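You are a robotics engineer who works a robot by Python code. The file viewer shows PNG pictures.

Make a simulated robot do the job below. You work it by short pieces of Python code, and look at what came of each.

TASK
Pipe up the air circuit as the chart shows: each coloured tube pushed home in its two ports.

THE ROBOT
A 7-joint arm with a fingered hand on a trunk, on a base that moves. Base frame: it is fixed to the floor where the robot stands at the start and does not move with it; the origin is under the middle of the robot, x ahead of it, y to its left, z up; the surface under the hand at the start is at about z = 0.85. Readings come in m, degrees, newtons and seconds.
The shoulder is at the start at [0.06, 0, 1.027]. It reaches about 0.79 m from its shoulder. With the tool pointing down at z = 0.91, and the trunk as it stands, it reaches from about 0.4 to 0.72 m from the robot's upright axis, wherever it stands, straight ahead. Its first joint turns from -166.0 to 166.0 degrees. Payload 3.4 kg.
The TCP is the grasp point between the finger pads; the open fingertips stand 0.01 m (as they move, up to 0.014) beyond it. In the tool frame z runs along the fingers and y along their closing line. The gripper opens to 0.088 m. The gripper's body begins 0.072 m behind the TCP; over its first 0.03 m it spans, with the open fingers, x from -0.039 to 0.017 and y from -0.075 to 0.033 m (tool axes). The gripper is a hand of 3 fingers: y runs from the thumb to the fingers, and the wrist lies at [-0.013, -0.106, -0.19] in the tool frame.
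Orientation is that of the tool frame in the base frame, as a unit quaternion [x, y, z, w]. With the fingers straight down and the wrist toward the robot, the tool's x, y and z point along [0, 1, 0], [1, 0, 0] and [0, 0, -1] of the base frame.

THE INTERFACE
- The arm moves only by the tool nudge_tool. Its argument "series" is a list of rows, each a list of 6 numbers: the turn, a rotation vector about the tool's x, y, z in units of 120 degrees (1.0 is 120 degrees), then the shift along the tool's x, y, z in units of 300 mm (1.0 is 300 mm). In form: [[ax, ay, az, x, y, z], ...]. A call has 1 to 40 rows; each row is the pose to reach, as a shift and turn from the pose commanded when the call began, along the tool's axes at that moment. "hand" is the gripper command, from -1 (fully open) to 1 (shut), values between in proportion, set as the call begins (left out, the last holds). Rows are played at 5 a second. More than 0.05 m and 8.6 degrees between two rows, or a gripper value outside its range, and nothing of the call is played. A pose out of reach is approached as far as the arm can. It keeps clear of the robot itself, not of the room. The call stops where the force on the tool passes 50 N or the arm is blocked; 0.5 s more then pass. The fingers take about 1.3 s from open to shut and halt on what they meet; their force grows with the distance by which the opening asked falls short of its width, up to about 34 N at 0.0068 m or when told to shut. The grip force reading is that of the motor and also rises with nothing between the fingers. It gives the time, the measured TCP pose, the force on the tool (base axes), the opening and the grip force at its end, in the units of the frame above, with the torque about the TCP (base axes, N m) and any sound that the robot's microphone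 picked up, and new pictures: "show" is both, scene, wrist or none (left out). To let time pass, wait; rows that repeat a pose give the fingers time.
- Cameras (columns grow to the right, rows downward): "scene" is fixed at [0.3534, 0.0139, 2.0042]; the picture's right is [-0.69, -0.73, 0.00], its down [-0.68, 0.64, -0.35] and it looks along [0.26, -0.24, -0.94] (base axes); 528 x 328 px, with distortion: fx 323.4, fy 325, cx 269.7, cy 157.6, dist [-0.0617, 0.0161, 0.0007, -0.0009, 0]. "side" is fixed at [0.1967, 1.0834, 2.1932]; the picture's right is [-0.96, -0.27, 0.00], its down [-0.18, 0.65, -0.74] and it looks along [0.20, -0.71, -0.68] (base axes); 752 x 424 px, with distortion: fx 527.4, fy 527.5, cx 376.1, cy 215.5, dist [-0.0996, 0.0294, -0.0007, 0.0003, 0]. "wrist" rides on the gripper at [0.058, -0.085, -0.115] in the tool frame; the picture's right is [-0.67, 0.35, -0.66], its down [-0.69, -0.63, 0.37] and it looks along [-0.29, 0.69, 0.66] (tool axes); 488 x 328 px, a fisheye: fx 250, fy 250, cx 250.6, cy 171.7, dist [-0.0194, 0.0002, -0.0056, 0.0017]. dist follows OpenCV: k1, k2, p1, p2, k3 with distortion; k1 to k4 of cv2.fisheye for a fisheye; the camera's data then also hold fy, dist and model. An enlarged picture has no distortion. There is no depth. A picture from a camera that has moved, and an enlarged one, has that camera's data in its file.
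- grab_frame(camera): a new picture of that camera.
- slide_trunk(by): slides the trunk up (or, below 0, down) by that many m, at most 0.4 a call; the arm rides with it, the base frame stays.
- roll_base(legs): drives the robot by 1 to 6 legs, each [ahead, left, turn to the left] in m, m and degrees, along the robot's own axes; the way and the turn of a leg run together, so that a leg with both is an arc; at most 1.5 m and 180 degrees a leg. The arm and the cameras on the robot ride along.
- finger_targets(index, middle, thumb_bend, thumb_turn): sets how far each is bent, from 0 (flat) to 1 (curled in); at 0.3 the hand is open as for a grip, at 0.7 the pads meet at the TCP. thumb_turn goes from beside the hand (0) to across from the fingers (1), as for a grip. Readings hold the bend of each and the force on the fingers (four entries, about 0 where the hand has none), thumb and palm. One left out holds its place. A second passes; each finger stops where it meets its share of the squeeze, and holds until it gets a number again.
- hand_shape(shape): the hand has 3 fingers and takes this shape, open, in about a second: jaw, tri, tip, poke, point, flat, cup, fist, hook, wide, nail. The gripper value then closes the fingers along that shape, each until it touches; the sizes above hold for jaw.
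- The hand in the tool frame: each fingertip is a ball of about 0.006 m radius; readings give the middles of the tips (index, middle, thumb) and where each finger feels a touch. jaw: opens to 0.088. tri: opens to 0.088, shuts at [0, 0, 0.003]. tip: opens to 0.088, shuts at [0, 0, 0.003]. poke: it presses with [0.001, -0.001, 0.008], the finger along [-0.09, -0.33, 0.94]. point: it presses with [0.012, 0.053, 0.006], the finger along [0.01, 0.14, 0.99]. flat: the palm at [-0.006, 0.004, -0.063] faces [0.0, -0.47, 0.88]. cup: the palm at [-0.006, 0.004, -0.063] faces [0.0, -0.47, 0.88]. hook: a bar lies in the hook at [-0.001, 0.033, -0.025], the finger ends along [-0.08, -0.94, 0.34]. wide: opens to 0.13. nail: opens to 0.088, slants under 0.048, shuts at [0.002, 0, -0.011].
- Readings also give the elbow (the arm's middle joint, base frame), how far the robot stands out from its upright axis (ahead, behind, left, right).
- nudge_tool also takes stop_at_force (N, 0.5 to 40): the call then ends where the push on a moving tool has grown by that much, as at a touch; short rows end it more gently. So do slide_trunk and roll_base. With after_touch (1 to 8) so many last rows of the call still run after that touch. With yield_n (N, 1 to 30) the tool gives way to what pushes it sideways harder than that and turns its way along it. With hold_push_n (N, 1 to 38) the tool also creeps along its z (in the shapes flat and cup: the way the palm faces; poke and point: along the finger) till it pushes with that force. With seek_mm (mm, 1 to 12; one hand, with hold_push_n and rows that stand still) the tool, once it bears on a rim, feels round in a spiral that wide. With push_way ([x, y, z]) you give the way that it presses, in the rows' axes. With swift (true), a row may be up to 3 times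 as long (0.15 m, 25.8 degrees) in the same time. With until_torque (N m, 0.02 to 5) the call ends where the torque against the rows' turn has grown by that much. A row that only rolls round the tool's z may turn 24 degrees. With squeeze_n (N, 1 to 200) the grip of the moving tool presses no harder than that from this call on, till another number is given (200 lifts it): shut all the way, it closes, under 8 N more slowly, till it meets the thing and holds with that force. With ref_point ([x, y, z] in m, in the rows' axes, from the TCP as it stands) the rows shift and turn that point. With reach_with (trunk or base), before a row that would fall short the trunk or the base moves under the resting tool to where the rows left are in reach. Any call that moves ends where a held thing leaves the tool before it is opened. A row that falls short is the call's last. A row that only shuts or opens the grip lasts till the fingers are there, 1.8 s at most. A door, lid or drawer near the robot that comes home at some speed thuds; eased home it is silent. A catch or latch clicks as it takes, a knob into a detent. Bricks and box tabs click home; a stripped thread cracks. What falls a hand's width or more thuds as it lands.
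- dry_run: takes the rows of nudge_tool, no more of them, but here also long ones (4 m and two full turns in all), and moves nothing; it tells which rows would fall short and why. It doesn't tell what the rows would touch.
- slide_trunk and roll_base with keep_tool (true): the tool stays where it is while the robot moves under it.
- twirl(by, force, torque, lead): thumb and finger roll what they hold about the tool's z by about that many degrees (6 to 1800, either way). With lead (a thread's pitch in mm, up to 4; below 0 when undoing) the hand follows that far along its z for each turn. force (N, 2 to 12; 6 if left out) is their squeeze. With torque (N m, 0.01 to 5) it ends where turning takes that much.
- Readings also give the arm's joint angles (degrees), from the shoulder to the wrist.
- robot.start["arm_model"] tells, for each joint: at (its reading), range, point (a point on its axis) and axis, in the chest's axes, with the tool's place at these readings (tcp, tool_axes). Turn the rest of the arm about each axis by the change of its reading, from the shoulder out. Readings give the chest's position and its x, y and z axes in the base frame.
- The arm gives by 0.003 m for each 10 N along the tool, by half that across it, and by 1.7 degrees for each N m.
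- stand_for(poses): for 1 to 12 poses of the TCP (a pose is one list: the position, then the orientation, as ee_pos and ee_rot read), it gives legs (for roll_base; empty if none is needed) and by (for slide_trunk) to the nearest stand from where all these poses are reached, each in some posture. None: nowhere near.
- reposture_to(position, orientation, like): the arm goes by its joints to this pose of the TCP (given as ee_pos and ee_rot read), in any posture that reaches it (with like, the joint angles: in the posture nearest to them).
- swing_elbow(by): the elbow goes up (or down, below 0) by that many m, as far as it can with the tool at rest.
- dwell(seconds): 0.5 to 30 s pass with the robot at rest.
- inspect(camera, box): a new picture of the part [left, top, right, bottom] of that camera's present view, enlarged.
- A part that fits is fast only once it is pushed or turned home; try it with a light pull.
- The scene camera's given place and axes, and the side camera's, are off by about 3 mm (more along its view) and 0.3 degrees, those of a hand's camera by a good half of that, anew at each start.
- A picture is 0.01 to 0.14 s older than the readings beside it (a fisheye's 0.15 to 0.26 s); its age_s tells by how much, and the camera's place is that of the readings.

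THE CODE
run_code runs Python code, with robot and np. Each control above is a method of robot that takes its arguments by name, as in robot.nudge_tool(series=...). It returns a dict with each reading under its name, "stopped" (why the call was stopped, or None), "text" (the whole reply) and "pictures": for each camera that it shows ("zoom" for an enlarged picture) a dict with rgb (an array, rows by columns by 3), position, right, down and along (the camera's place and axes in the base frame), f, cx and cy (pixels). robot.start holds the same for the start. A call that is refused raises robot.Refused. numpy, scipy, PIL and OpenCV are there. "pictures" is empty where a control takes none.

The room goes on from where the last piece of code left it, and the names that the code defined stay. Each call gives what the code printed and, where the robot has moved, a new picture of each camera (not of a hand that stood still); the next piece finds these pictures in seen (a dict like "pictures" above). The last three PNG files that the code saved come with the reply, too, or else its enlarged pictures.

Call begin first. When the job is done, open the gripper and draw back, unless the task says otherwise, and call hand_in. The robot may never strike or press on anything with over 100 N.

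Request:
begin()

```text
The code runs in /workdir/runs/start0.
time: 0.0
ee_pos: [0.3053, -0.2749, 1.1695]
ee_rot: [0.707, 0.707, 0.001, 0.0]
contact_force: [0.4, -1.1, 0.6]
moment: [0.0, -0.01, 0.01]
grip_width: 0.0877
grip_force: 0.1
shape: jaw
bend: [0.3, 0.3, 0.3, 0.97]
finger forces: [0.0, 0.1, 0.0, 0.0, 0.0, 0.0]
fingertips: [[0.0051, 0.0488, 0.0017], [-0.0094, 0.0507, 0.0028], [0.0001, -0.0497, 0.0007]]
joint angles: [56.4, -3.9, -7.1, 87.1, 32.7, 80.1, -64.4]
elbow: [0.0652, -0.0168, 1.2885]
trunk travel left (down, up): [-0.5, 0.09]
robot x, y, heading: [0.002, -0.0002, 0.3]
stands out: [0.37, 0.245, 0.238, 0.335]
chest position: [-0.0011, -0.0006, 1.0265]
chest axes: [[1.0, 0.0, 0.0007], [0.0, 1.0, -0.0002], [-0.0007, 0.0002, 1.0]]
at 0 s; pictures: scene, wrist, side
```

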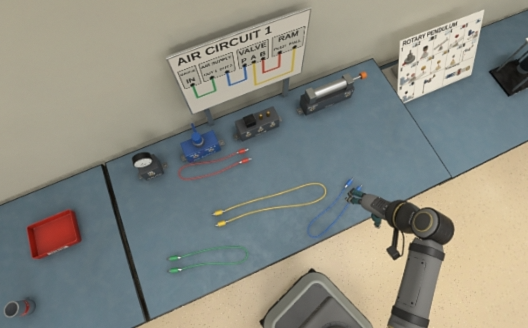

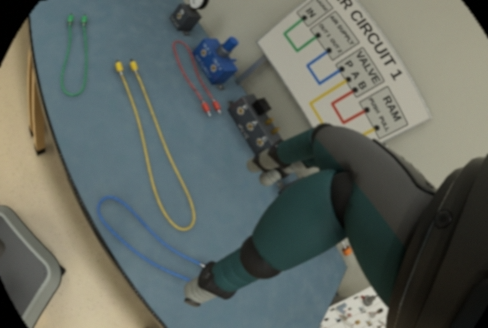

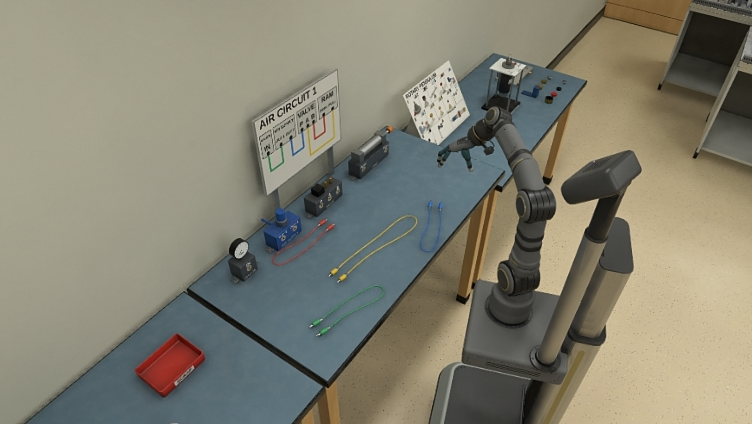

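```python
from PIL import Image
print(robot.start.keys())
print(robot.start['arm_model'])
for k,v in robot.start['pictures'].items():
    print(k,{a:b for a,b in v.items() if a!='rgb'})
r=robot.inspect(camera='scene',box=[160,0,320,120]); Image.fromarray(r['pictures']['zoom']['rgb']).save('a.png')
print({a:b for a,b in r['pictures']['zoom'].items() if a!='rgb'}, r['pictures']['zoom']['rgb'].shape)
r=robot.inspect(camera='side',box=[215,170,355,290]); Image.fromarray(r['pictures']['zoom']['rgb']).save('b.png')
r=robot.inspect(camera='side',box=[295,110,415,220]); Image.fromarray(r['pictures']['zoom']['rgb']).save('c.png')
```

```text
dict_keys(['stopped', 'text', 'time', 'ee_pos', 'ee_rot', 'contact_force', 'moment', 'grip_width', 'grip_force', 'shape', 'bend', 'finger forces', 'fingertips', 'joint angles', 'elbow', 'trunk travel left (down, up)', 'robot x, y, heading', 'stands out', 'chest position', 'chest axes', 'pictures', 'arm_model'])
{'at': [56.36, -3.91, -7.11, 87.06, 32.66, 80.12, -64.42], 'range': [[-164.0, 164.0], [-84.0, 118.0], [-147.0, 147.0], [2.0, 147.0], [-164.0, 164.0], [-115.0, 115.0], [-172.0, 172.0]], 'point': [[0.0606, -0.0001, -0.1532], [0.0607, -0.0002, 0.0003], [0.0578, 0.0043, 0.0783], [0.0663, -0.016, 0.2624], [0.1083, -0.1008, 0.3082], [0.2019, -0.2885, 0.3332], [0.2439, -0.2885, 0.2772]], 'axis': [[-0.0007, 0.0002, -1.0], [0.8325, 0.554, -0.0005], [-0.0371, 0.0566, 0.9977], [0.8945, 0.4469, 0.0079], [0.4429, -0.8887, 0.1184], [0.7208, 0.4315, 0.5424], [0.6012, 0.0001, -0.7991]], 'slides': [False, False, False, False, False, False, False], 'tcp': [0.3076, -0.2758, 0.1433], 'tool_axes': [[0.0001, 1.0, 0.0002], [1.0, -0.0001, -0.0007], [-0.0007, 0.0002, -1.0]]}
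scene {'position': array([0.3534, 0.0139, 2.0042]), 'right': array([-0.6853, -0.7282,  0.    ]), 'down': array([-0.6817,  0.6416, -0.3516]), 'along': array([ 0.256 , -0.2409, -0.9362]), 'f': 323.4, 'cx': 269.7, 'cy': 157.6, 'fy': 325.0, 'dist': array([-0.0617,  0.0161,  0.0007, -0.0009,  0.    ]), 'model': 'radial', 'age_s': 0.118}
wrist {'position': array([ 0.2199, -0.2179,  1.2849]), 'right': array([ 0.3474, -0.671 ,  0.655 ]), 'down': array([-0.629 , -0.6848, -0.3679]), 'along': array([ 0.6954, -0.2841, -0.66  ]), 'f': 250.0, 'cx': 250.6, 'cy': 171.7, 'fy': 250.0, 'dist': array([-0.0194,  0.0002, -0.0056,  0.0017]), 'model': 'fisheye', 'age_s': 0.198}
side {'position': array([0.1967, 1.0834, 2.1932]), 'right': array([-0.9638, -0.2666,  0.    ]), 'down': array([-0.1801,  0.6512, -0.7372]), 'along': array([ 0.1965, -0.7105, -0.6757]), 'f': 527.4, 'cx': 376.1, 'cy': 215.5, 'fy': 527.5, 'dist': array([-0.0996,  0.0294, -0.0007,  0.0003,  0.    ]), 'model': 'radial', 'age_s': 0.12}
{'position': array([0.3534, 0.0139, 2.0042]), 'right': array([-0.6853, -0.7282,  0.    ]), 'down': array([-0.6817,  0.6416, -0.3516]), 'along': array([ 0.256 , -0.2409, -0.9362]), 'f': 865.4, 'cx': 345.0, 'cy': 428.6, 'age_s': 0.118} (328, 528, 3)
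at 0 s; pictures: a.png, b.png, c.png
```

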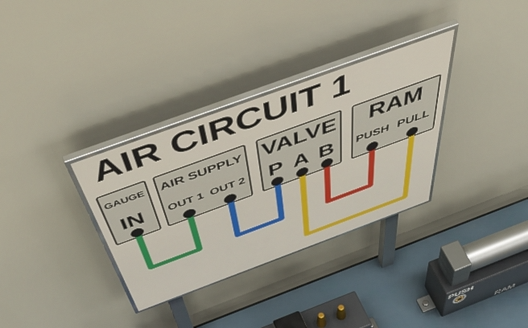

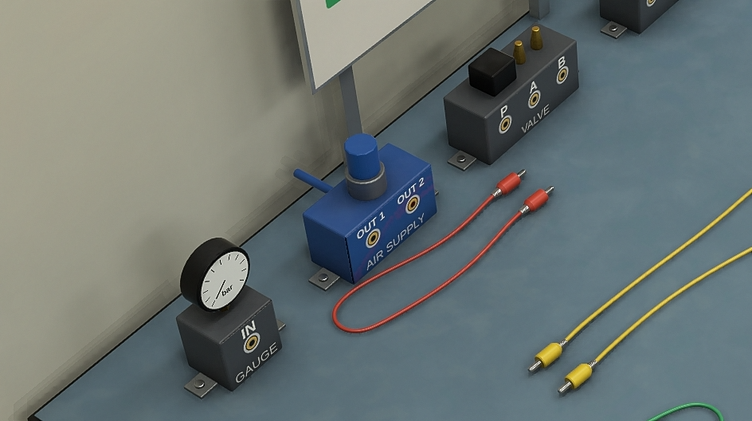

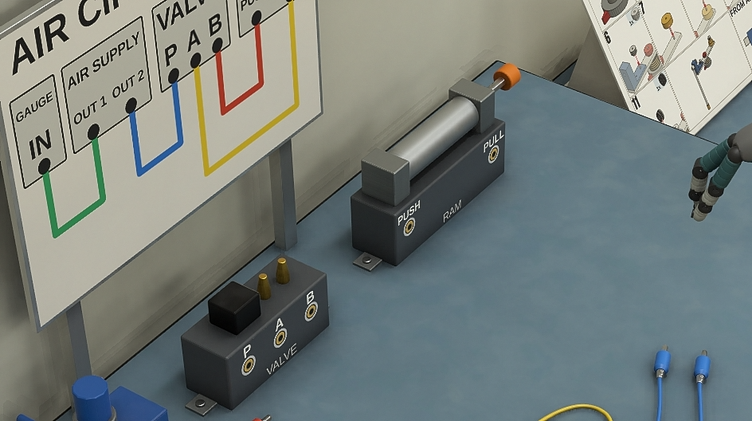

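```python
import cv2, numpy as np
from PIL import Image, ImageDraw
from scipy.spatial.transform import Rotation as Rot
np.set_printoptions(precision=4,suppress=True,linewidth=160)
def ray(p,uv):
    u,v=uv
    fx=p['f']; fy=p.get('fy',fx)
    K=np.array([[fx,0,p['cx']],[0,fy,p['cy']],[0,0,1.]])
    pt=np.array([[[u,v]]],float)
    if p.get('model')=='fisheye':
        x,y=cv2.fisheye.undistortPoints(pt,K,np.array(p['dist'],float))[0,0]
    elif 'dist' in p:
        x,y=cv2.undistortPoints(pt,K,np.array(p['dist'],float))[0,0]
    else:
        x,y=(u-p['cx'])/fx,(v-p['cy'])/fy
    d=x*np.array(p['right'])+y*np.array(p['down'])+np.array(p['along'])
    return np.array(p['position'],float),d/np.linalg.norm(d)
def proj(p,X):
    X=np.atleast_2d(X)-p['position']
    c=np.stack([X@p['right'],X@p['down'],X@p['along']],1)
    fx=p['f']; fy=p.get('fy',fx)
    K=np.array([[fx,0,p['cx']],[0,fy,p['cy']],[0,0,1.]])
    if p.get('model')=='fisheye':
        o=cv2.fisheye.projectPoints(c[None],np.zeros(3),np.zeros(3),K,np.array(p['dist'],float))[0][0]
    else:
        o=cv2.projectPoints(c,np.zeros(3),np.zeros(3),K,np.array(p.get('dist',np.zeros(5)),float))[0][:,0]
    return o if len(o)>1 else o[0]
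def tri(*obs):
    A=np.zeros((3,3));b=np.zeros(3);rs=[]
    for p,uv in obs:
        o,d=ray(p,uv);M=np.eye(3)-np.outer(d,d);A+=M;b+=M@o;rs.append((o,M))
    X=np.linalg.solve(A,b)
    return X,np.array([np.linalg.norm(M@(X-o)) for o,M in rs])
def onz(p,uv,z):
    o,d=ray(p,uv);return o+d*(z-o[2])/d[2]
def zoom(cam,box,name=None,scale=1):
    p=robot.inspect(camera=cam,box=[int(b) for b in box])['pictures']['zoom']
    if name:
        im=Image.fromarray(p['rgb'])
        if scale!=1: im=im.resize((int(im.width*scale),int(im.height*scale)),Image.LANCZOS)
        im.save(name)
    return p
s1=zoom('scene',[125,115,235,195],'a.png',2)
s2=zoom('scene',[225,65,375,150],'b.png',2)
s3=zoom('scene',[155,165,375,285],'c.png',2)
```

```text
at 0 s; pictures: a.png, b.png, c.png
```

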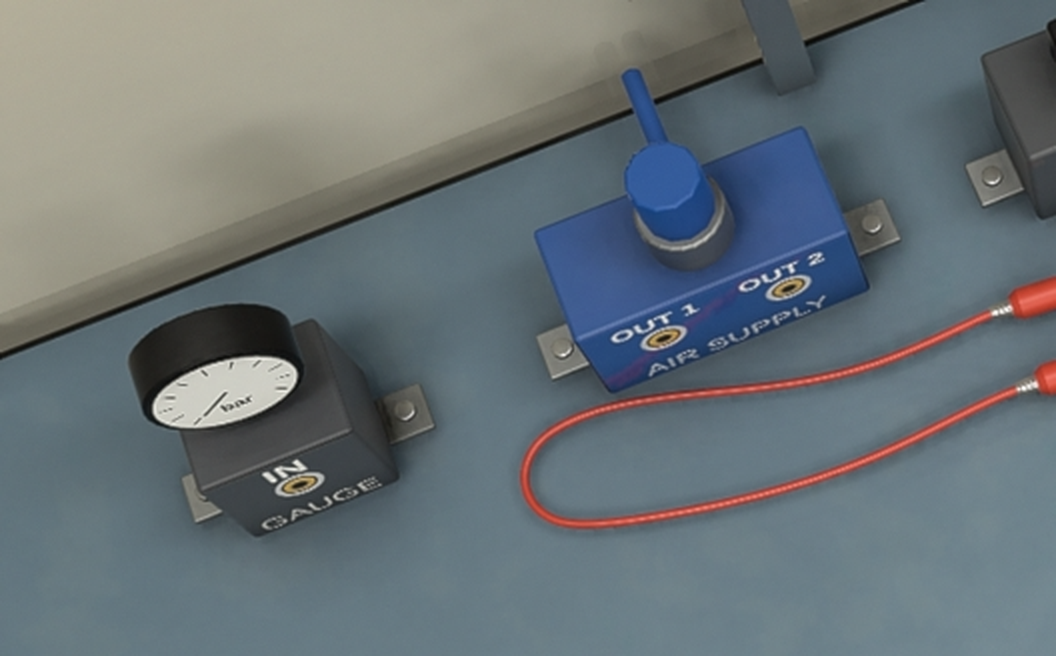

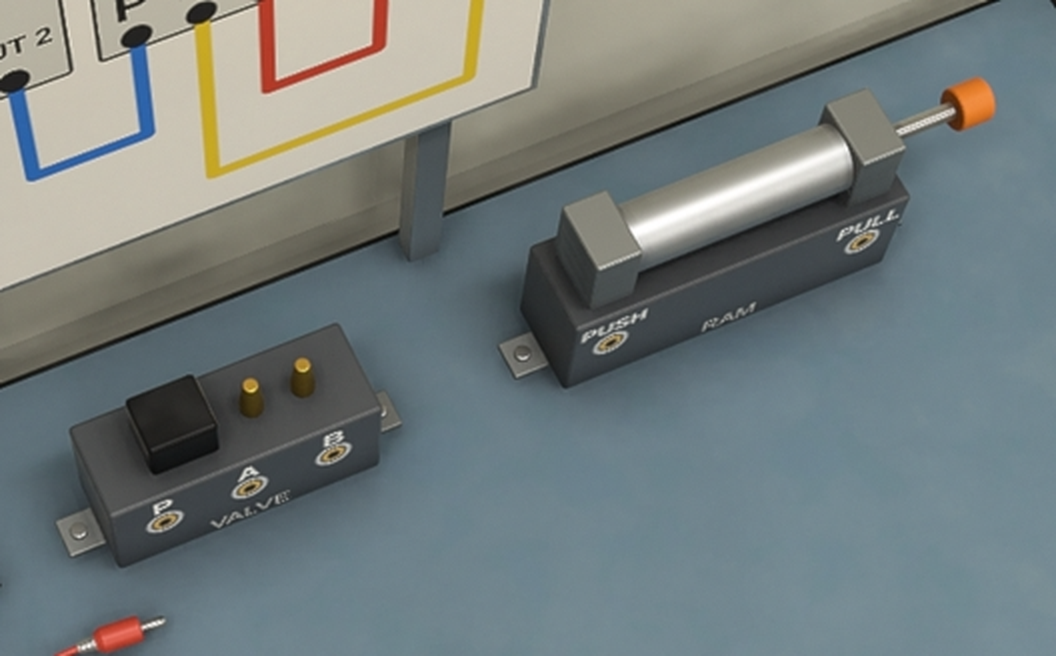

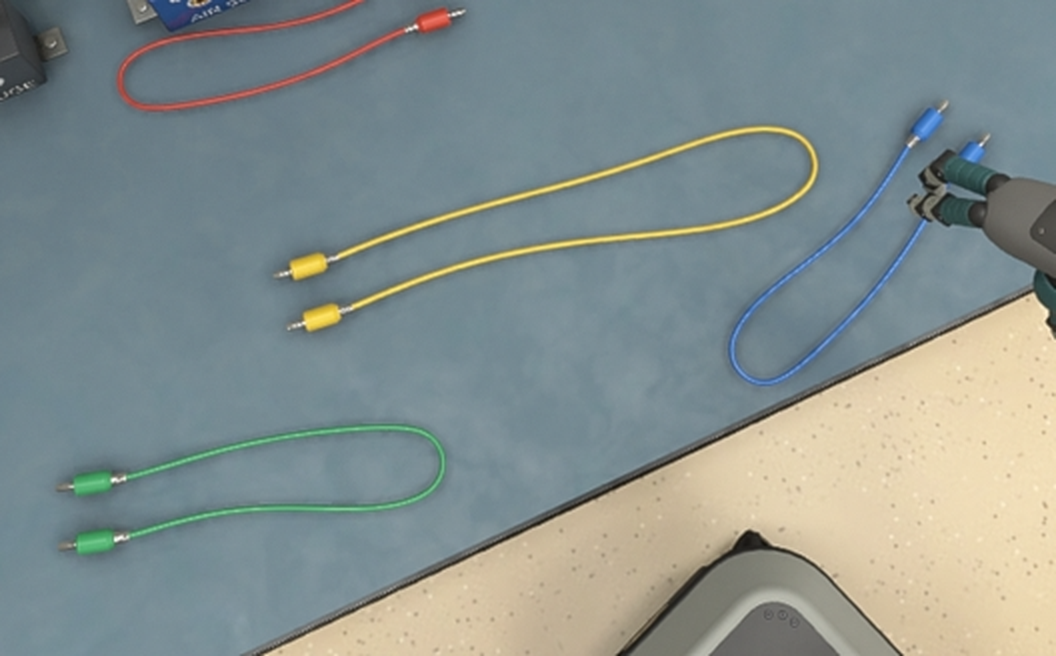

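```python
d1=zoom('side',[215,170,355,290],'a.png',1)
d2=zoom('side',[295,110,415,220],'b.png',1)
d3=zoom('side',[295,190,465,345],'c.png',1)
ports={}
for n,(ps,a,pd,b) in dict(IN=(s1,(299,484),d1,(251.5,342.5)),OUT1=(s1,(663,338),d1,(373,238.5)),OUT2=(s1,(789,288),d1,(412.5,204)),
   P=(s2,(164.5,521),d1,(505,124.5)),A=(s2,(250,487),d1,(534,99)),B=(s2,(333.5,453),d1,(562,75)),PUSH=(s2,(610,343),d2,(409,226.5)),PULL=(s2,(862,242),d2,(493.5,154))).items():
    X,e=tri((ps,(np.array(a)+.5)/2-.5),(pd,b)); ports[n]=X; print(n,X,e)
print(tri((s1,np.array((256,535))/2),(d1,(232,390))))
print(tri((s2,np.array((567,387))/2),(d2,(396,266))))
```

```text
IN [0.9045 0.0824 0.8996] [0.0031 0.0031]
OUT1 [ 0.8486 -0.0772  0.8994] [0.003 0.003]
OUT2 [ 0.8288 -0.1338  0.8996] [0.0033 0.0033]
P [ 0.7801 -0.2746  0.8996] [0.0029 0.0029]
A [ 0.7634 -0.3216  0.9003] [0.0032 0.0032]
B [ 0.7473 -0.3687  0.9   ] [0.0031 0.0031]
PUSH [ 0.6908 -0.526   0.902 ] [0.0032 0.0032]
PULL [ 0.6379 -0.6751  0.9032] [0.0031 0.0031]
(array([0.9165, 0.1132, 0.862 ]), array([0.0032, 0.0032]))
(array([ 0.7002, -0.508 ,  0.8606]), array([0.0035, 0.0035]))
at 0 s; pictures: a.png, b.png, c.png
```

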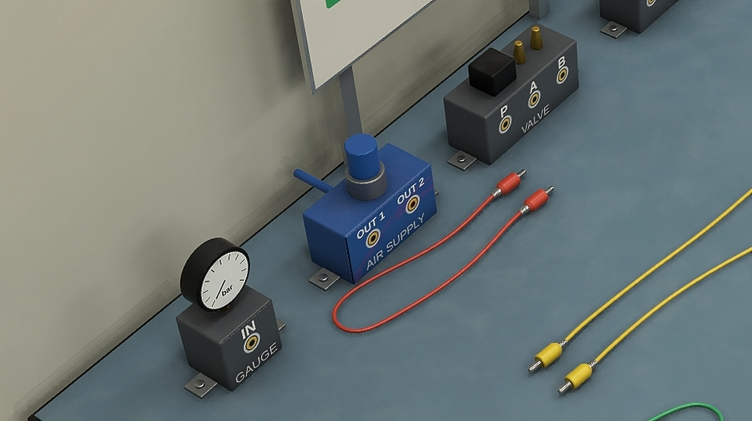

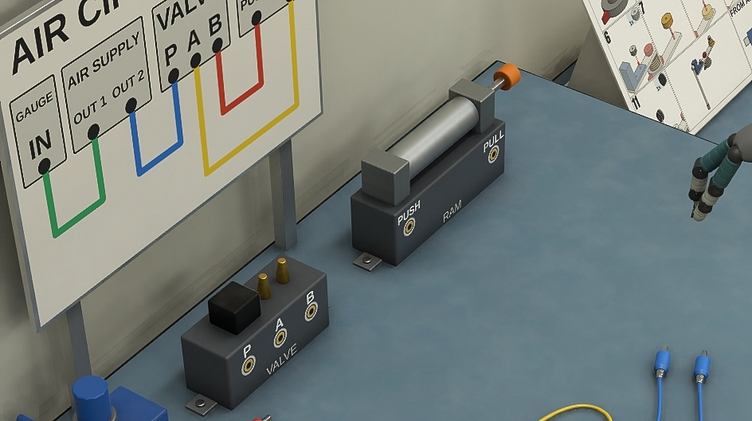

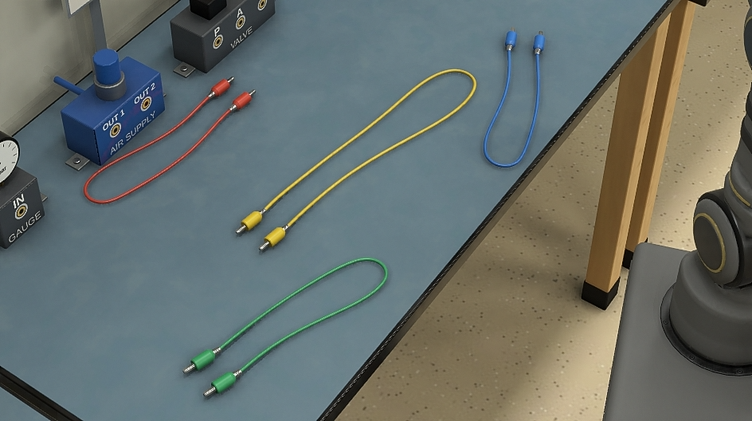

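```python
h=lambda a:(np.array(a)+.5)/2-.5
for n,a,b in [('g1 body',(93,483),(203,359)),('g2 body',(95,542),(224,383)),('y1',(308,266),(252,220)),('y2',(321,317),(275,236)),('r2',(434,20),(242,100)),('b1',(928,123),(511,39))]:
    print(n,tri((s3,h(a)),(d3,b)))
for n,a in dict(g1tip=(57,489),g1back=(127,478),g2tip=(59,549),g2back=(129,536),y1tip=(274,275),y1back=(341,256),y2tip=(287,327),y2back=(354,307),b1tip=(947,101),b1back=(908,147),gloop=(443,465),yloop=(815,165),bloop=(748,380),e1=(260,655),e2=(1030,290)).items():
    print(n,onz(s3,h(a),0.865))
z1=zoom('side',[325,305,355,345],'a.png',1)
z2=zoom('side',[315,212,345,242],'b.png',1)
z3=zoom('scene',[160,245,200,280],'c.png',2)
```

```text
g1 body (array([0.6266, 0.2065, 0.8676]), array([0.0028, 0.0028]))
g2 body (array([0.5937, 0.2297, 0.8663]), array([0.0024, 0.0024]))
y1 (array([ 0.6403, -0.0049,  0.8685]), array([0.0028, 0.0028]))
y2 (array([0.6047, 0.0125, 0.869 ]), array([0.0028, 0.0028]))
r2 (array([ 0.7219, -0.2034,  0.8695]), array([0.0031, 0.0031]))
b1 (array([ 0.3973, -0.4244,  0.8689]), array([0.0028, 0.0028]))
g1tip [0.6386 0.2276 0.865 ]
g1back [0.6104 0.1867 0.865 ]
g2tip [0.6052 0.2509 0.865 ]
g2back [0.5784 0.2098 0.865 ]
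y1tip [0.6506 0.0176 0.865 ]
y1back [ 0.6272 -0.0281  0.865 ]
y2tip [0.6143 0.0352 0.865 ]
y2back [ 0.5916 -0.0104  0.865 ]
b1tip [ 0.3964 -0.4504  0.865 ]
b1back [ 0.3924 -0.4008  0.865 ]
gloop [0.4626 0.0166 0.865 ]
yloop [ 0.4317 -0.3382  0.865 ]
bloop [ 0.3545 -0.185   0.865 ]
e1 [0.4553 0.1917 0.865 ]
e2 [ 0.2563 -0.385   0.865 ]
at 0 s; pictures: a.png, b.png, c.png
```

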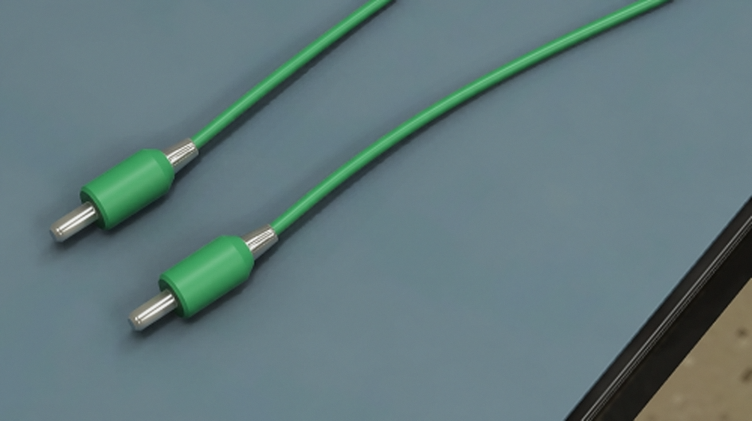

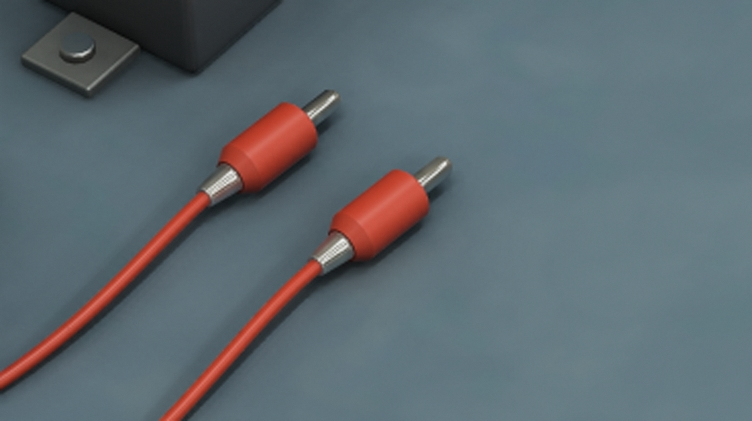

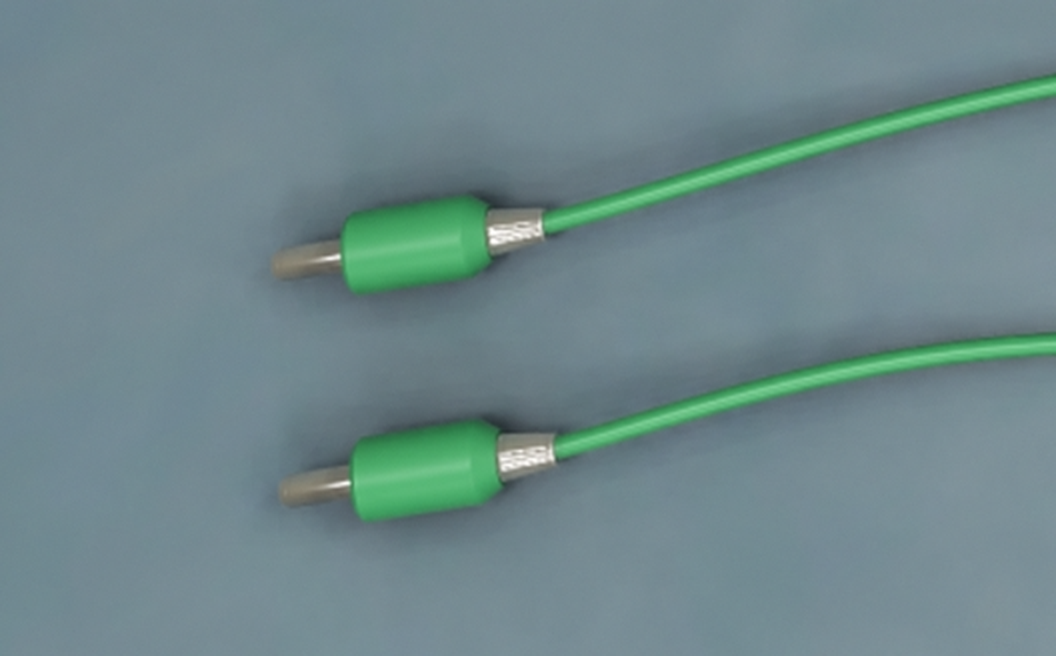

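```python
z1=zoom('side',[380,190,660,424],'a.png',1.4)
z2=zoom('side',[425,95,525,185],'b.png',1.4)
z3=zoom('scene',[240,165,470,328],'c.png',2)
sc=robot.start['pictures']['scene']; sd=robot.start['pictures']['side']
th=np.radians(-19.39)
U=np.array([np.cos(th),np.sin(th),0]);V=np.array([-np.sin(th),np.cos(th),0]);Z=np.array([0,0,1.])
B=np.stack([U,V,Z],1)
tob=lambda X:np.asarray(X)@B
frb=lambda x:B@np.asarray(x,float)
for n,a,b in [('chart TL',(166,55),(251,119)),('chart TR',(311,8),(338,69)),('chart BL',(193,113),(267,194)),('chart BR',(301,73),(341,139))]:
    X,e=tri((sc,a),(sd,b));print(n,tob(X),e)
for n in ports: print(n,tob(ports[n]))
for n,ps,a,pd,b in [('dial',s1,(224,392),d1,(225,281)),('gauge top FL',s1,(203,487),d1,(225,343)),('reg top',s1,(663,175),d1,(361,146)),('btn',s2,(170,408),d1,(492,63)),('valve top FL',s2,(107,511),d1,(485,118)),('ram blk FL',s2,(596,268),d2,(390,176))]:
    X,e=tri((ps,h(a)),(pd,b));print(n,tob(X),e)
print('legs',tob(onz(sd,(462,301),0)),tob(onz(sd,(478,287),0)))
```

```text
chart TL [0.9423 0.1594 1.3139] [0.0038 0.0038]
chart TR [ 0.9314 -0.263   1.3107] [0.0013 0.0013]
chart BL [0.9309 0.1578 1.0138] [0.0039 0.0039]
chart BR [ 0.9267 -0.2568  1.0128] [0.0033 0.0033]
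IN [0.8258 0.3781 0.8996]
OUT1 [0.8261 0.2089 0.8994]
OUT2 [0.8262 0.149  0.8996]
P [ 0.8271 -0.0001  0.8996]
A [ 0.8269 -0.0499  0.9003]
B [ 0.8273 -0.0997  0.9   ]
PUSH [ 0.8263 -0.2669  0.902 ]
PULL [ 0.8258 -0.425   0.9032]
dial [0.8436 0.3783 0.9733] [0.0024 0.0024]
gauge top FL [0.8259 0.4085 0.9284] [0.0007 0.0007]
reg top [0.857  0.1782 0.9853] [0.0024 0.0024]
btn [ 0.8589 -0.0213  0.9559] [0.0014 0.0014]
valve top FL [0.8302 0.0282 0.9282] [0.0014 0.0014]
ram blk FL [ 0.8409 -0.2565  0.9672] [0.0038 0.0038]
legs [ 0.443  -0.5887  0.    ] [ 0.4169 -0.7222  0.    ]
at 0 s; pictures: a.png, b.png, c.png
```

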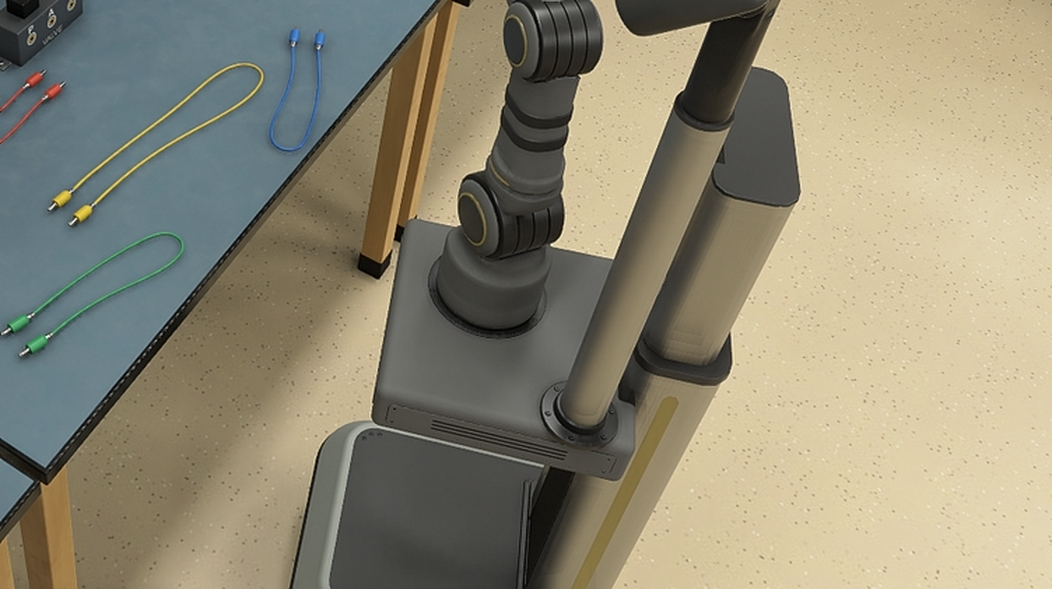

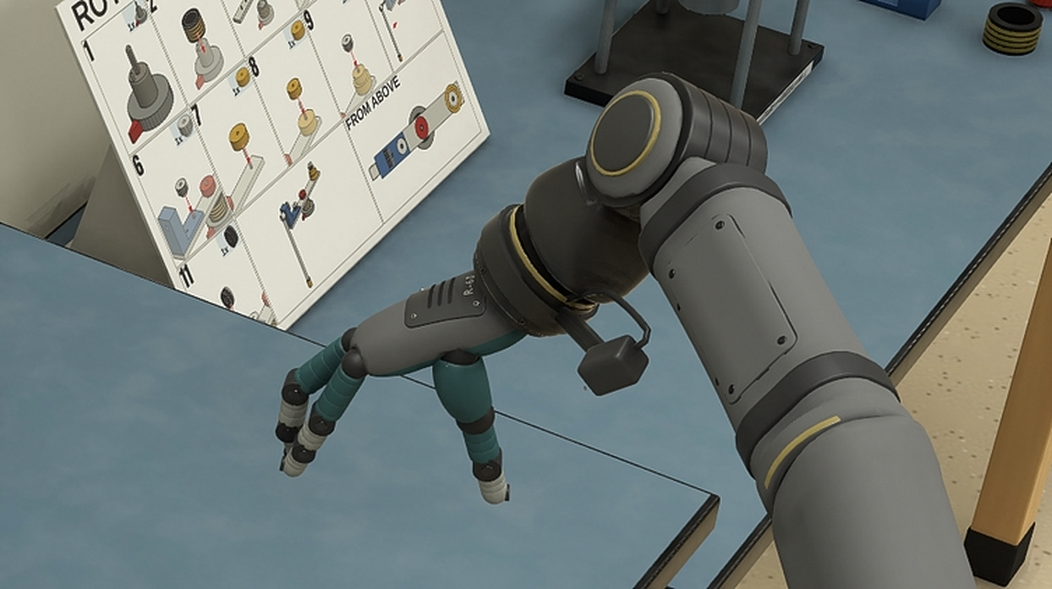

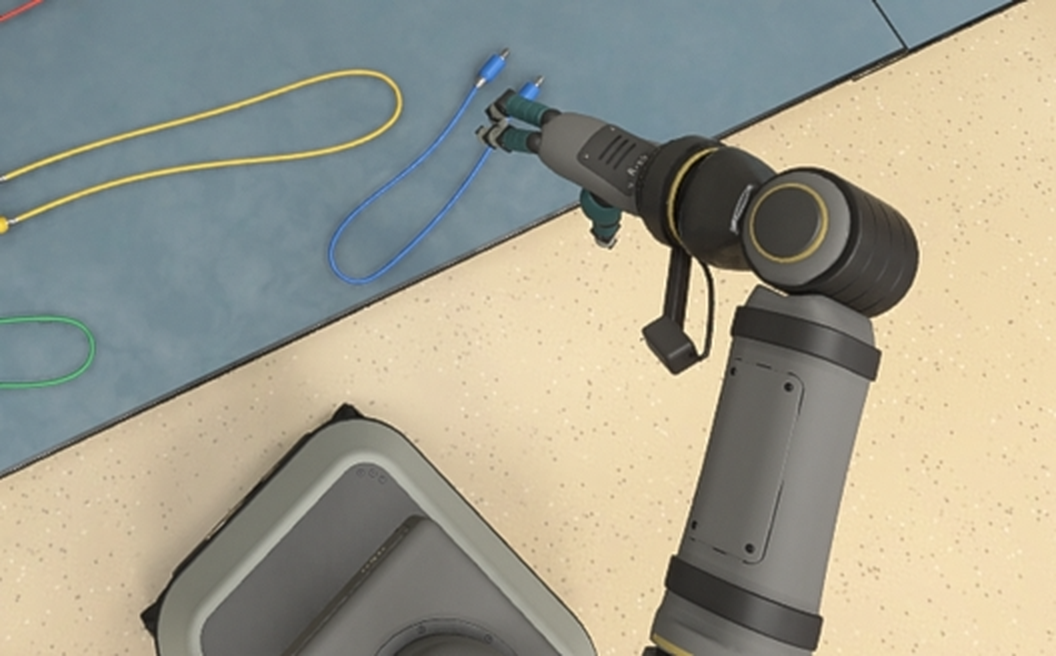

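```python
last=robot.start
def upd(r):
    global last
    last=r; return r
def pose(r=None):
    r=r or last
    return np.array(r['ee_pos'],float),Rot.from_quat(r['ee_rot']).as_matrix()
def rows_to(P0,R0,way,step=0.03,astep=6.):
    rows=[];Pa,Ra=P0,R0
    for P1,R1 in way:
        dv=Rot.from_matrix(Ra.T@R1).as_rotvec()
        n=max(1,int(np.ceil(max(np.linalg.norm(P1-Pa)/step,np.degrees(np.linalg.norm(dv))/astep)-1e-6)))
        for i in range(1,n+1):
            t=i/n;P=Pa+(P1-Pa)*t;R=Ra@Rot.from_rotvec(dv*t).as_matrix()
            rows.append([float(a) for a in list(np.degrees(Rot.from_matrix(R0.T@R).as_rotvec())/120)+list(R0.T@(P-P0)/0.3)])
        Pa,Ra=P1,R1
    return rows
def st(r=None):
    r=r or last
    P,R=pose(r)
    print('t',r['time'],'uvz',tob(P),'F(uvz)',tob(r['contact_force']).round(1),'w',r['grip_width'],'gf',r['grip_force'],'stop',r['stopped'])
def hand(v,n=2,**k):
    return upd(robot.nudge_tool(series=[[0]*6]*n,hand=v,**k))
for s in ['tri','tip','nail','jaw']:
    r=upd(robot.hand_shape(shape=s))
    for v in [0.3,0.65]:
        r=hand(v,5); print(s,v,r['grip_width'],r['fingertips'],r['bend'])
    if s in('tip','jaw'): zoom('side',[430,125,500,180],s+'.png',1)
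w=zoom('wrist',[150,130,350,290],'w.png',2)
print(r['text'])
print('platform',onz(sd,(474,283),0.873),onz(sd,(464,353),0.873))
```

```text
tri 0.3 0.0296 [[0.0068, 0.0211, 0.0041], [-0.0075, 0.0211, 0.0026], [-0.0001, -0.0229, 0.003]] [0.56, 0.56, 0.56, 1.0]
tri 0.65 0.0153 [[0.0068, 0.0139, 0.0027], [-0.0068, 0.014, 0.0036], [-0.0004, -0.0136, 0.0021]] [0.63, 0.63, 0.63, 1.0]
tip 0.3 0.0304 [[0.0009, 0.0208, 0.0032], [-0.008, -0.0028, -0.0393], [0.0003, -0.0222, 0.0028]] [0.56, 0.93, 0.57, 1.0]
tip 0.65 0.0133 [[0.0014, 0.0131, 0.0034], [-0.007, -0.0031, -0.0397], [0.0001, -0.0143, 0.0025]] [0.63, 0.93, 0.64, 1.0]
nail 0.3 0.0305 [[0.0007, 0.0218, -0.0098], [-0.007, -0.0031, -0.0397], [0.0006, -0.0223, -0.012]] [0.66, 0.93, 0.47, 1.0]
nail 0.65 0.0157 [[0.0018, 0.0138, -0.0099], [-0.0074, -0.0038, -0.0384], [0.0025, -0.0153, -0.0108]] [0.72, 0.93, 0.5, 1.0]
jaw 0.3 0.0301 [[0.0049, 0.0215, 0.0033], [-0.0093, 0.0202, 0.0032], [-0.0003, -0.0219, 0.002]] [0.56, 0.56, 0.57, 1.0]
jaw 0.65 0.0168 [[0.0047, 0.0143, 0.0027], [-0.0084, 0.014, 0.003], [0.0001, -0.0145, 0.003]] [0.63, 0.63, 0.62, 1.0]
time: 20.2
ee_pos: [0.3058, -0.2751, 1.1693]
ee_rot: [0.707, 0.707, 0.001, 0.001]
contact_force: [0.6, -0.6, 0.5]
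mean force: [0.06, 0.2, -0.1]
moment: [0.01, 0.0, -0.02]
grip_width: 0.0168
grip_force: 0.0
shape: jaw
bend: [0.63, 0.63, 0.62, 1.0]
finger forces: [0.0, 0.1, 0.0, 0.1, 0.1, 0.0]
fingertips: [[0.0047, 0.0143, 0.0027], [-0.0084, 0.014, 0.003], [0.0001, -0.0145, 0.003]]
joint angles: [56.3, -3.8, -7.1, 87.0, 32.7, 80.0, -64.4]
elbow: [0.0653, -0.0151, 1.2887]
joints allow a turn about the tool's z of: [140.0, -50.0]
trunk travel left (down, up): [-0.5, 0.09]
robot x, y, heading: [0.002, -0.0002, 0.3]
stands out: [0.353, 0.245, 0.238, 0.335]
chest position: [-0.0011, -0.0006, 1.0265]
chest axes: [[1.0, 0.0, 0.0007], [0.0, 1.0, -0.0002], [-0.0007, 0.0002, 1.0]]
platform [ 0.1856 -0.0756  0.873 ] [0.1768 0.1971 0.873 ]
at 20 s; pictures: scene, wrist, side, tip.png, jaw.png, w.png
```

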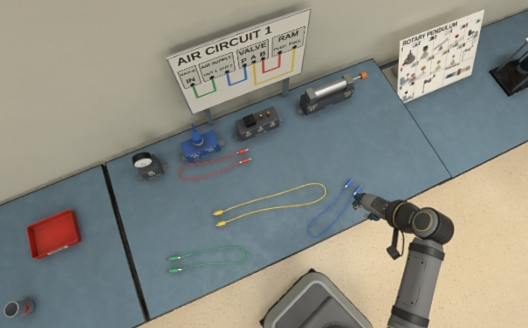

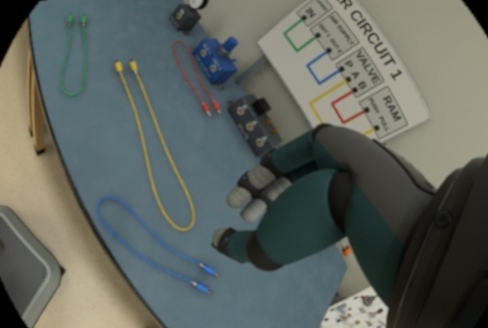

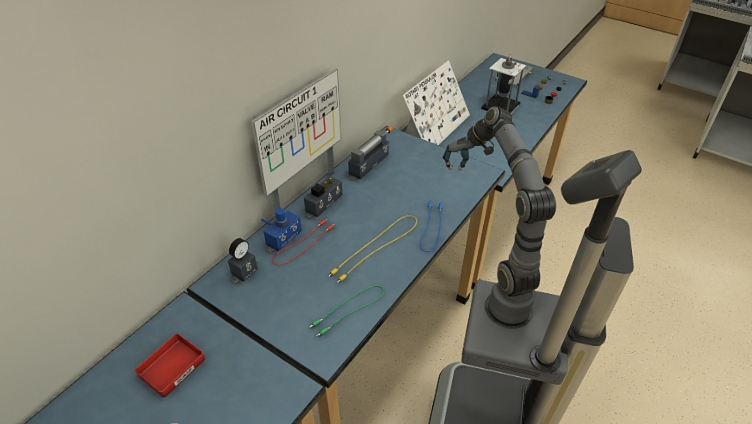

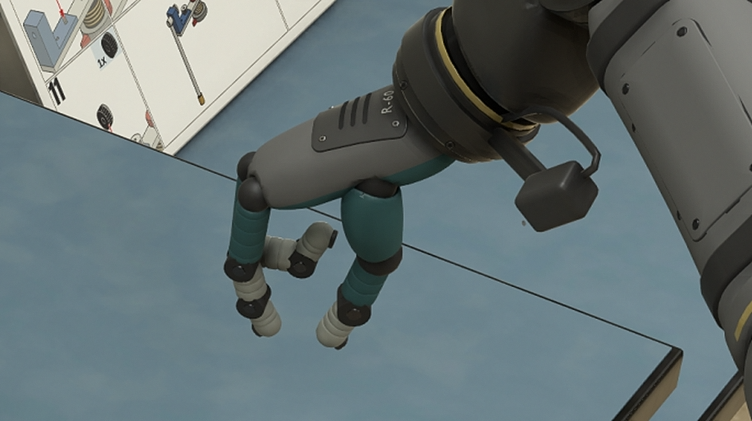

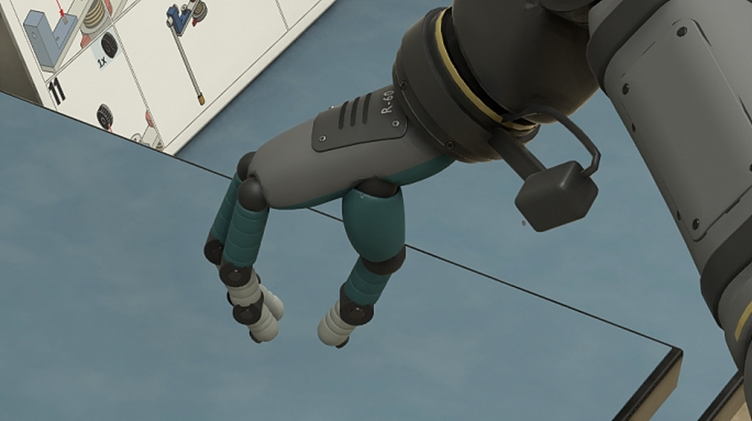

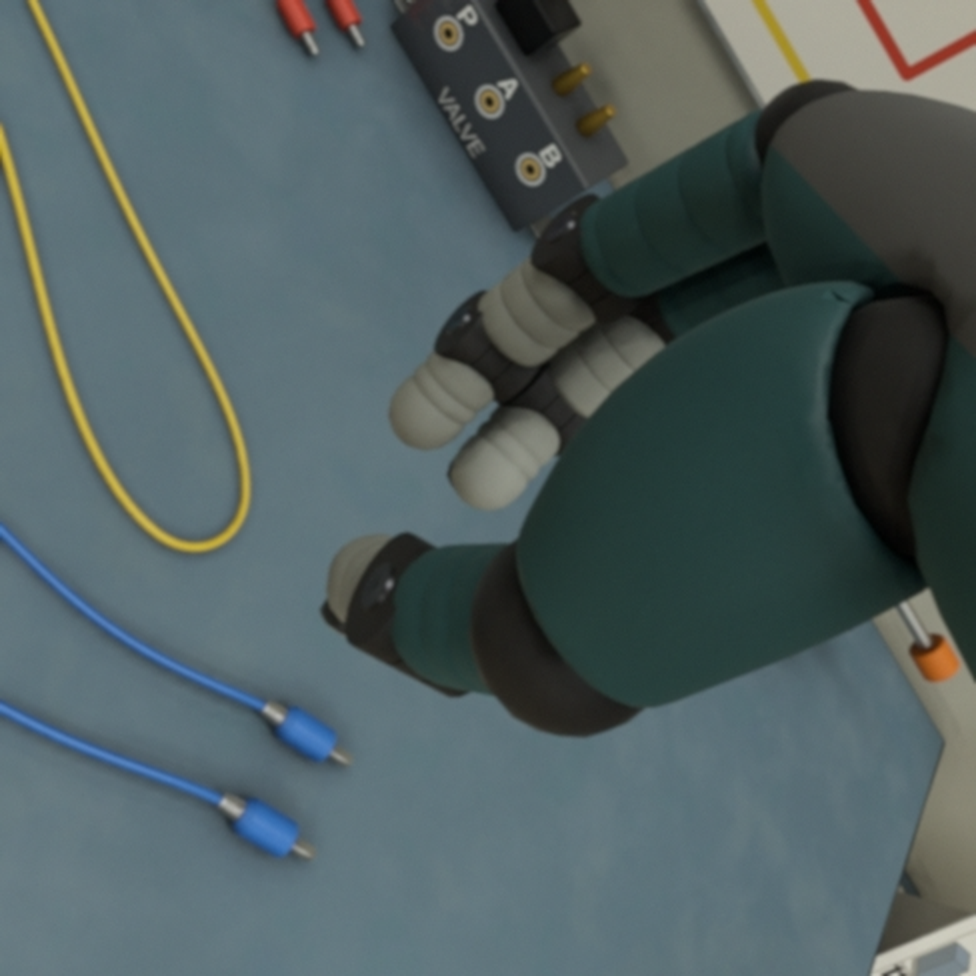

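```python
from scipy.optimize import least_squares
AM=robot.start['arm_model']
q0=np.array(AM['at']);PT=np.array(AM['point']);AX=np.array(AM['axis']);AX/=np.linalg.norm(AX,axis=1)[:,None];RG=np.array(AM['range'])
T0=np.array(AM['tcp']);RT0=np.array(AM['tool_axes']).T
def fk(q):
    R=np.eye(3);t=np.zeros(3);pts=[]
    for i in range(7):
        pts.append(R@PT[i]+t)
        Ri=Rot.from_rotvec(AX[i]*np.radians(q[i]-q0[i])).as_matrix()
        t=t+R@(PT[i]-Ri@PT[i]);R=R@Ri
    return R@T0+t,R@RT0,np.array(pts)
for e in [2,15,30,45,60,87,120,147]:
    q=q0.copy();q[3]=e;p=fk(q)[2];print(e,np.linalg.norm(p[5]-p[1]))
def toolR(ang,tilt,sg):
    # plug points along angle ang (deg, from U toward V); sg=-1: along tool -x ; hand leans back by tilt
    a=np.radians(ang);d=U*np.cos(a)+V*np.sin(a);t=np.radians(tilt)
    z=-Z*np.cos(t)+d*np.sin(t);x=sg*(d*np.cos(t)+Z*np.sin(t))
    return np.stack([x,np.cross(z,x),z],1)
def ik(P,R,stand,qi,w=0.002):
    # stand=(u,v,heading from U,chest z)
    C=frb([stand[0],stand[1],stand[3]]);Rc=Rot.from_euler('z',th+np.radians(stand[2])).as_matrix()
    Pc=Rc.T@(P-C);Rr=Rc.T@R
    def f(q):
        p,r,_=fk(q);return np.r_[(p-Pc)*10,Rot.from_matrix(r.T@Rr).as_rotvec()*2,w*np.radians(q-qi)]
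    s=least_squares(f,np.clip(qi,RG[:,0]+1,RG[:,1]-1),bounds=(RG[:,0],RG[:,1]))
    return s.x,np.linalg.norm(s.fun[:6]),tob(Rc@fk(s.x)[2][3]+C)
for stand in [(0.15,-0.2,0,1.08),(0.24,-0.25,90,1.03),(0.24,-0.15,90,1.08)]:
    qi=q0.copy();qi[0]=stand[2]
    for n,P,R in [('pick red',frb([0.748,0.048,0.87]),toolR(-97,15,-1)),('B',frb([0.812,-0.1,0.9]),toolR(0,15,-1)),('B+',frb([0.812,-0.1,0.9]),toolR(0,15,1))]:
        q,e,el=ik(P,R,stand,qi);print(stand,n,q.round(0),round(e,4),el)
z1=zoom('side',[540,200,660,424],'a.png',1.4)
print(onz(sd,(602,272),1.2),onz(sd,(632,270),1.2),onz(sd,(626,222),1.2))
```

```text
2 0.5721186022599075
15 0.5751035179676803
30 0.5694318666030984
45 0.55409364865167
60 0.5293579232792638
87 0.4626460151732406
120 0.34756562510598876
147 0.23289419855726692
(0.15, -0.2, 0, 1.08) pick red [-59.  71. -51.  60.  15.  43.  37.] 0.0 [0.3633 0.0032 1.1464]
(0.15, -0.2, 0, 1.08) B [   2.   70.    4.   36.   38.   66. -109.] 0.0 [ 0.4669 -0.2061  1.1379]
(0.15, -0.2, 0, 1.08) B+ [-18.  83.  19.  14. 122. -87. -59.] 0.0182 [ 0.4562 -0.1066  1.0802]
(0.24, -0.25, 90, 1.03) pick red [ 23.  60. -55.  74.  14.  42.  33.] 0.0 [0.3578 0.0172 1.1422]
(0.24, -0.25, 90, 1.03) B [  94.   54.    5.   55.   38.   63. -112.] 0.0 [ 0.4705 -0.2031  1.1558]
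(0.24, -0.25, 90, 1.03) B+ [ 47.  69. -57.  49.  12.  74. 108.] 0.0 [ 0.4426 -0.0399  1.1057]
(0.24, -0.15, 90, 1.08) pick red [ 24.  61. -58.  92.  33.  25.  12.] 0.0 [0.3647 0.115  1.1887]
(0.24, -0.15, 90, 1.08) B [ 104.   62.    4.   50.   39.   68. -122.] 0.0 [ 0.4799 -0.1473  1.1705]
(0.24, -0.15, 90, 1.08) B+ [ 48.  73. -64.  65.  23.  57.  96.] 0.0 [0.449  0.0567 1.144 ]
[-0.1236  0.091   1.2   ] [-0.2005  0.0637  1.2   ] [-0.1982 -0.1217  1.2   ]
at 20 s; pictures: a.png
```

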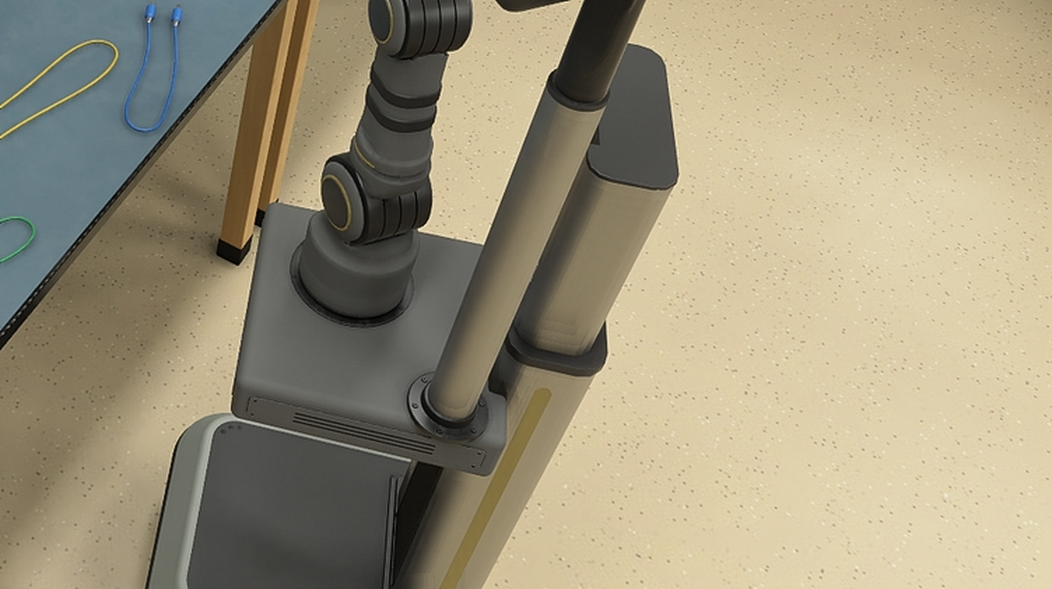

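```python
for z in [0.78,0.8,0.82,0.84,0.86,0.873]:
    print(z,onz(z1,np.array((353,278))/1.4,z),'corners',onz(z1,np.array((266,204))/1.4,z),onz(z1,np.array((232,398))/1.4,z))
for uv in [(330,383),(400,294),(480,203),(503,170)]: print(tob(onz(sd,uv,0.86)))
for uv in [(148,321),(260,264),(440,186)]: print(tob(onz(sc,uv,0.86)))
print('leg L',tob(onz(sd,(330,388),0.84)))
```

```text
0.78 [ 0.0542 -0.0742  0.78  ] corners [ 0.1813 -0.1708  0.78  ] [0.1805 0.148  0.78  ]
0.8 [ 0.0562 -0.0578  0.8   ] corners [ 0.1815 -0.153   0.8   ] [0.1808 0.1612 0.8   ]
0.82 [ 0.0583 -0.0415  0.82  ] corners [ 0.1817 -0.1353  0.82  ] [0.181  0.1745 0.82  ]
0.84 [ 0.0603 -0.0251  0.84  ] corners [ 0.1819 -0.1175  0.84  ] [0.1812 0.1877 0.84  ]
0.86 [ 0.0623 -0.0087  0.86  ] corners [ 0.1821 -0.0998  0.86  ] [0.1814 0.201  0.86  ]
0.873 [0.0636 0.002  0.873 ] corners [ 0.1823 -0.0882  0.873 ] [0.1816 0.2096 0.873 ]
[0.3661 0.5374 0.86  ]
[0.3796 0.1571 0.86  ]
[ 0.369  -0.3937  0.86  ]
[ 0.3839 -0.6375  0.86  ]
[0.3671 0.5439 0.86  ]
[0.385  0.1413 0.86  ]
[ 0.3624 -0.5781  0.86  ]
leg L [0.3645 0.5416 0.84  ]
at 20 s; pictures: none, as the robot has not moved
```

```python
def base():
    x,y,hd=last['robot x, y, heading'];b=tob([x,y,0]);return np.array([b[0],b[1],hd-np.degrees(th)])
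def drive(u,v,**k):
    b=base();a=np.radians(b[2]);d=np.array([u,v])-b[:2]
    leg=[float(d[0]*np.cos(a)+d[1]*np.sin(a)),float(-d[0]*np.sin(a)+d[1]*np.cos(a)),float(-b[2]) if abs(b[2])>0.6 else 0.]
    r=upd(robot.roll_base(legs=[leg],**k));print('base',base(),r['stopped']);return r
upd(robot.hand_shape(shape='tri'));hand(0.3)
r=upd(robot.roll_base(legs=[[0,0,-19.7]]));print(base(),r['stopped'])
drive(0.10,-0.12)
drive(0.14,-0.12)
print(last['text'])
```

```text
[-0.0021  0.0001 -0.11  ] None
base [ 0.1041 -0.1225  0.19  ] None
base [ 0.1404 -0.1194  0.19  ] None
time: 26.8
ee_pos: [0.2889, -0.5194, 1.1696]
ee_rot: [0.815, 0.579, 0.001, 0.0]
contact_force: [0.1, -0.9, 1.0]
moment: [0.03, -0.01, 0.04]
grip_width: 0.0301
grip_force: 0.1
shape: tri
bend: [0.56, 0.56, 0.57, 1.0]
finger forces: [0.1, 0.0, 0.1, 0.1, 0.0, 0.1]
fingertips: [[0.007, 0.0219, 0.0035], [-0.0073, 0.022, 0.0041], [0.0004, -0.0217, 0.0029]]
joint angles: [56.3, -3.8, -7.1, 87.0, 32.7, 80.0, -64.4]
elbow: [0.1503, -0.1978, 1.2898]
trunk travel left (down, up): [-0.5, 0.09]
robot x, y, heading: [0.0928, -0.1592, -19.2]
stands out: [0.358, 0.278, 0.275, 0.335]
chest position: [0.0903, -0.157, 1.0264]
chest axes: [[0.9443, -0.329, 0.0015], [0.329, 0.9443, -0.0001], [-0.0014, 0.0006, 1.0]]
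at 27 s; pictures: scene, wrist, side
```

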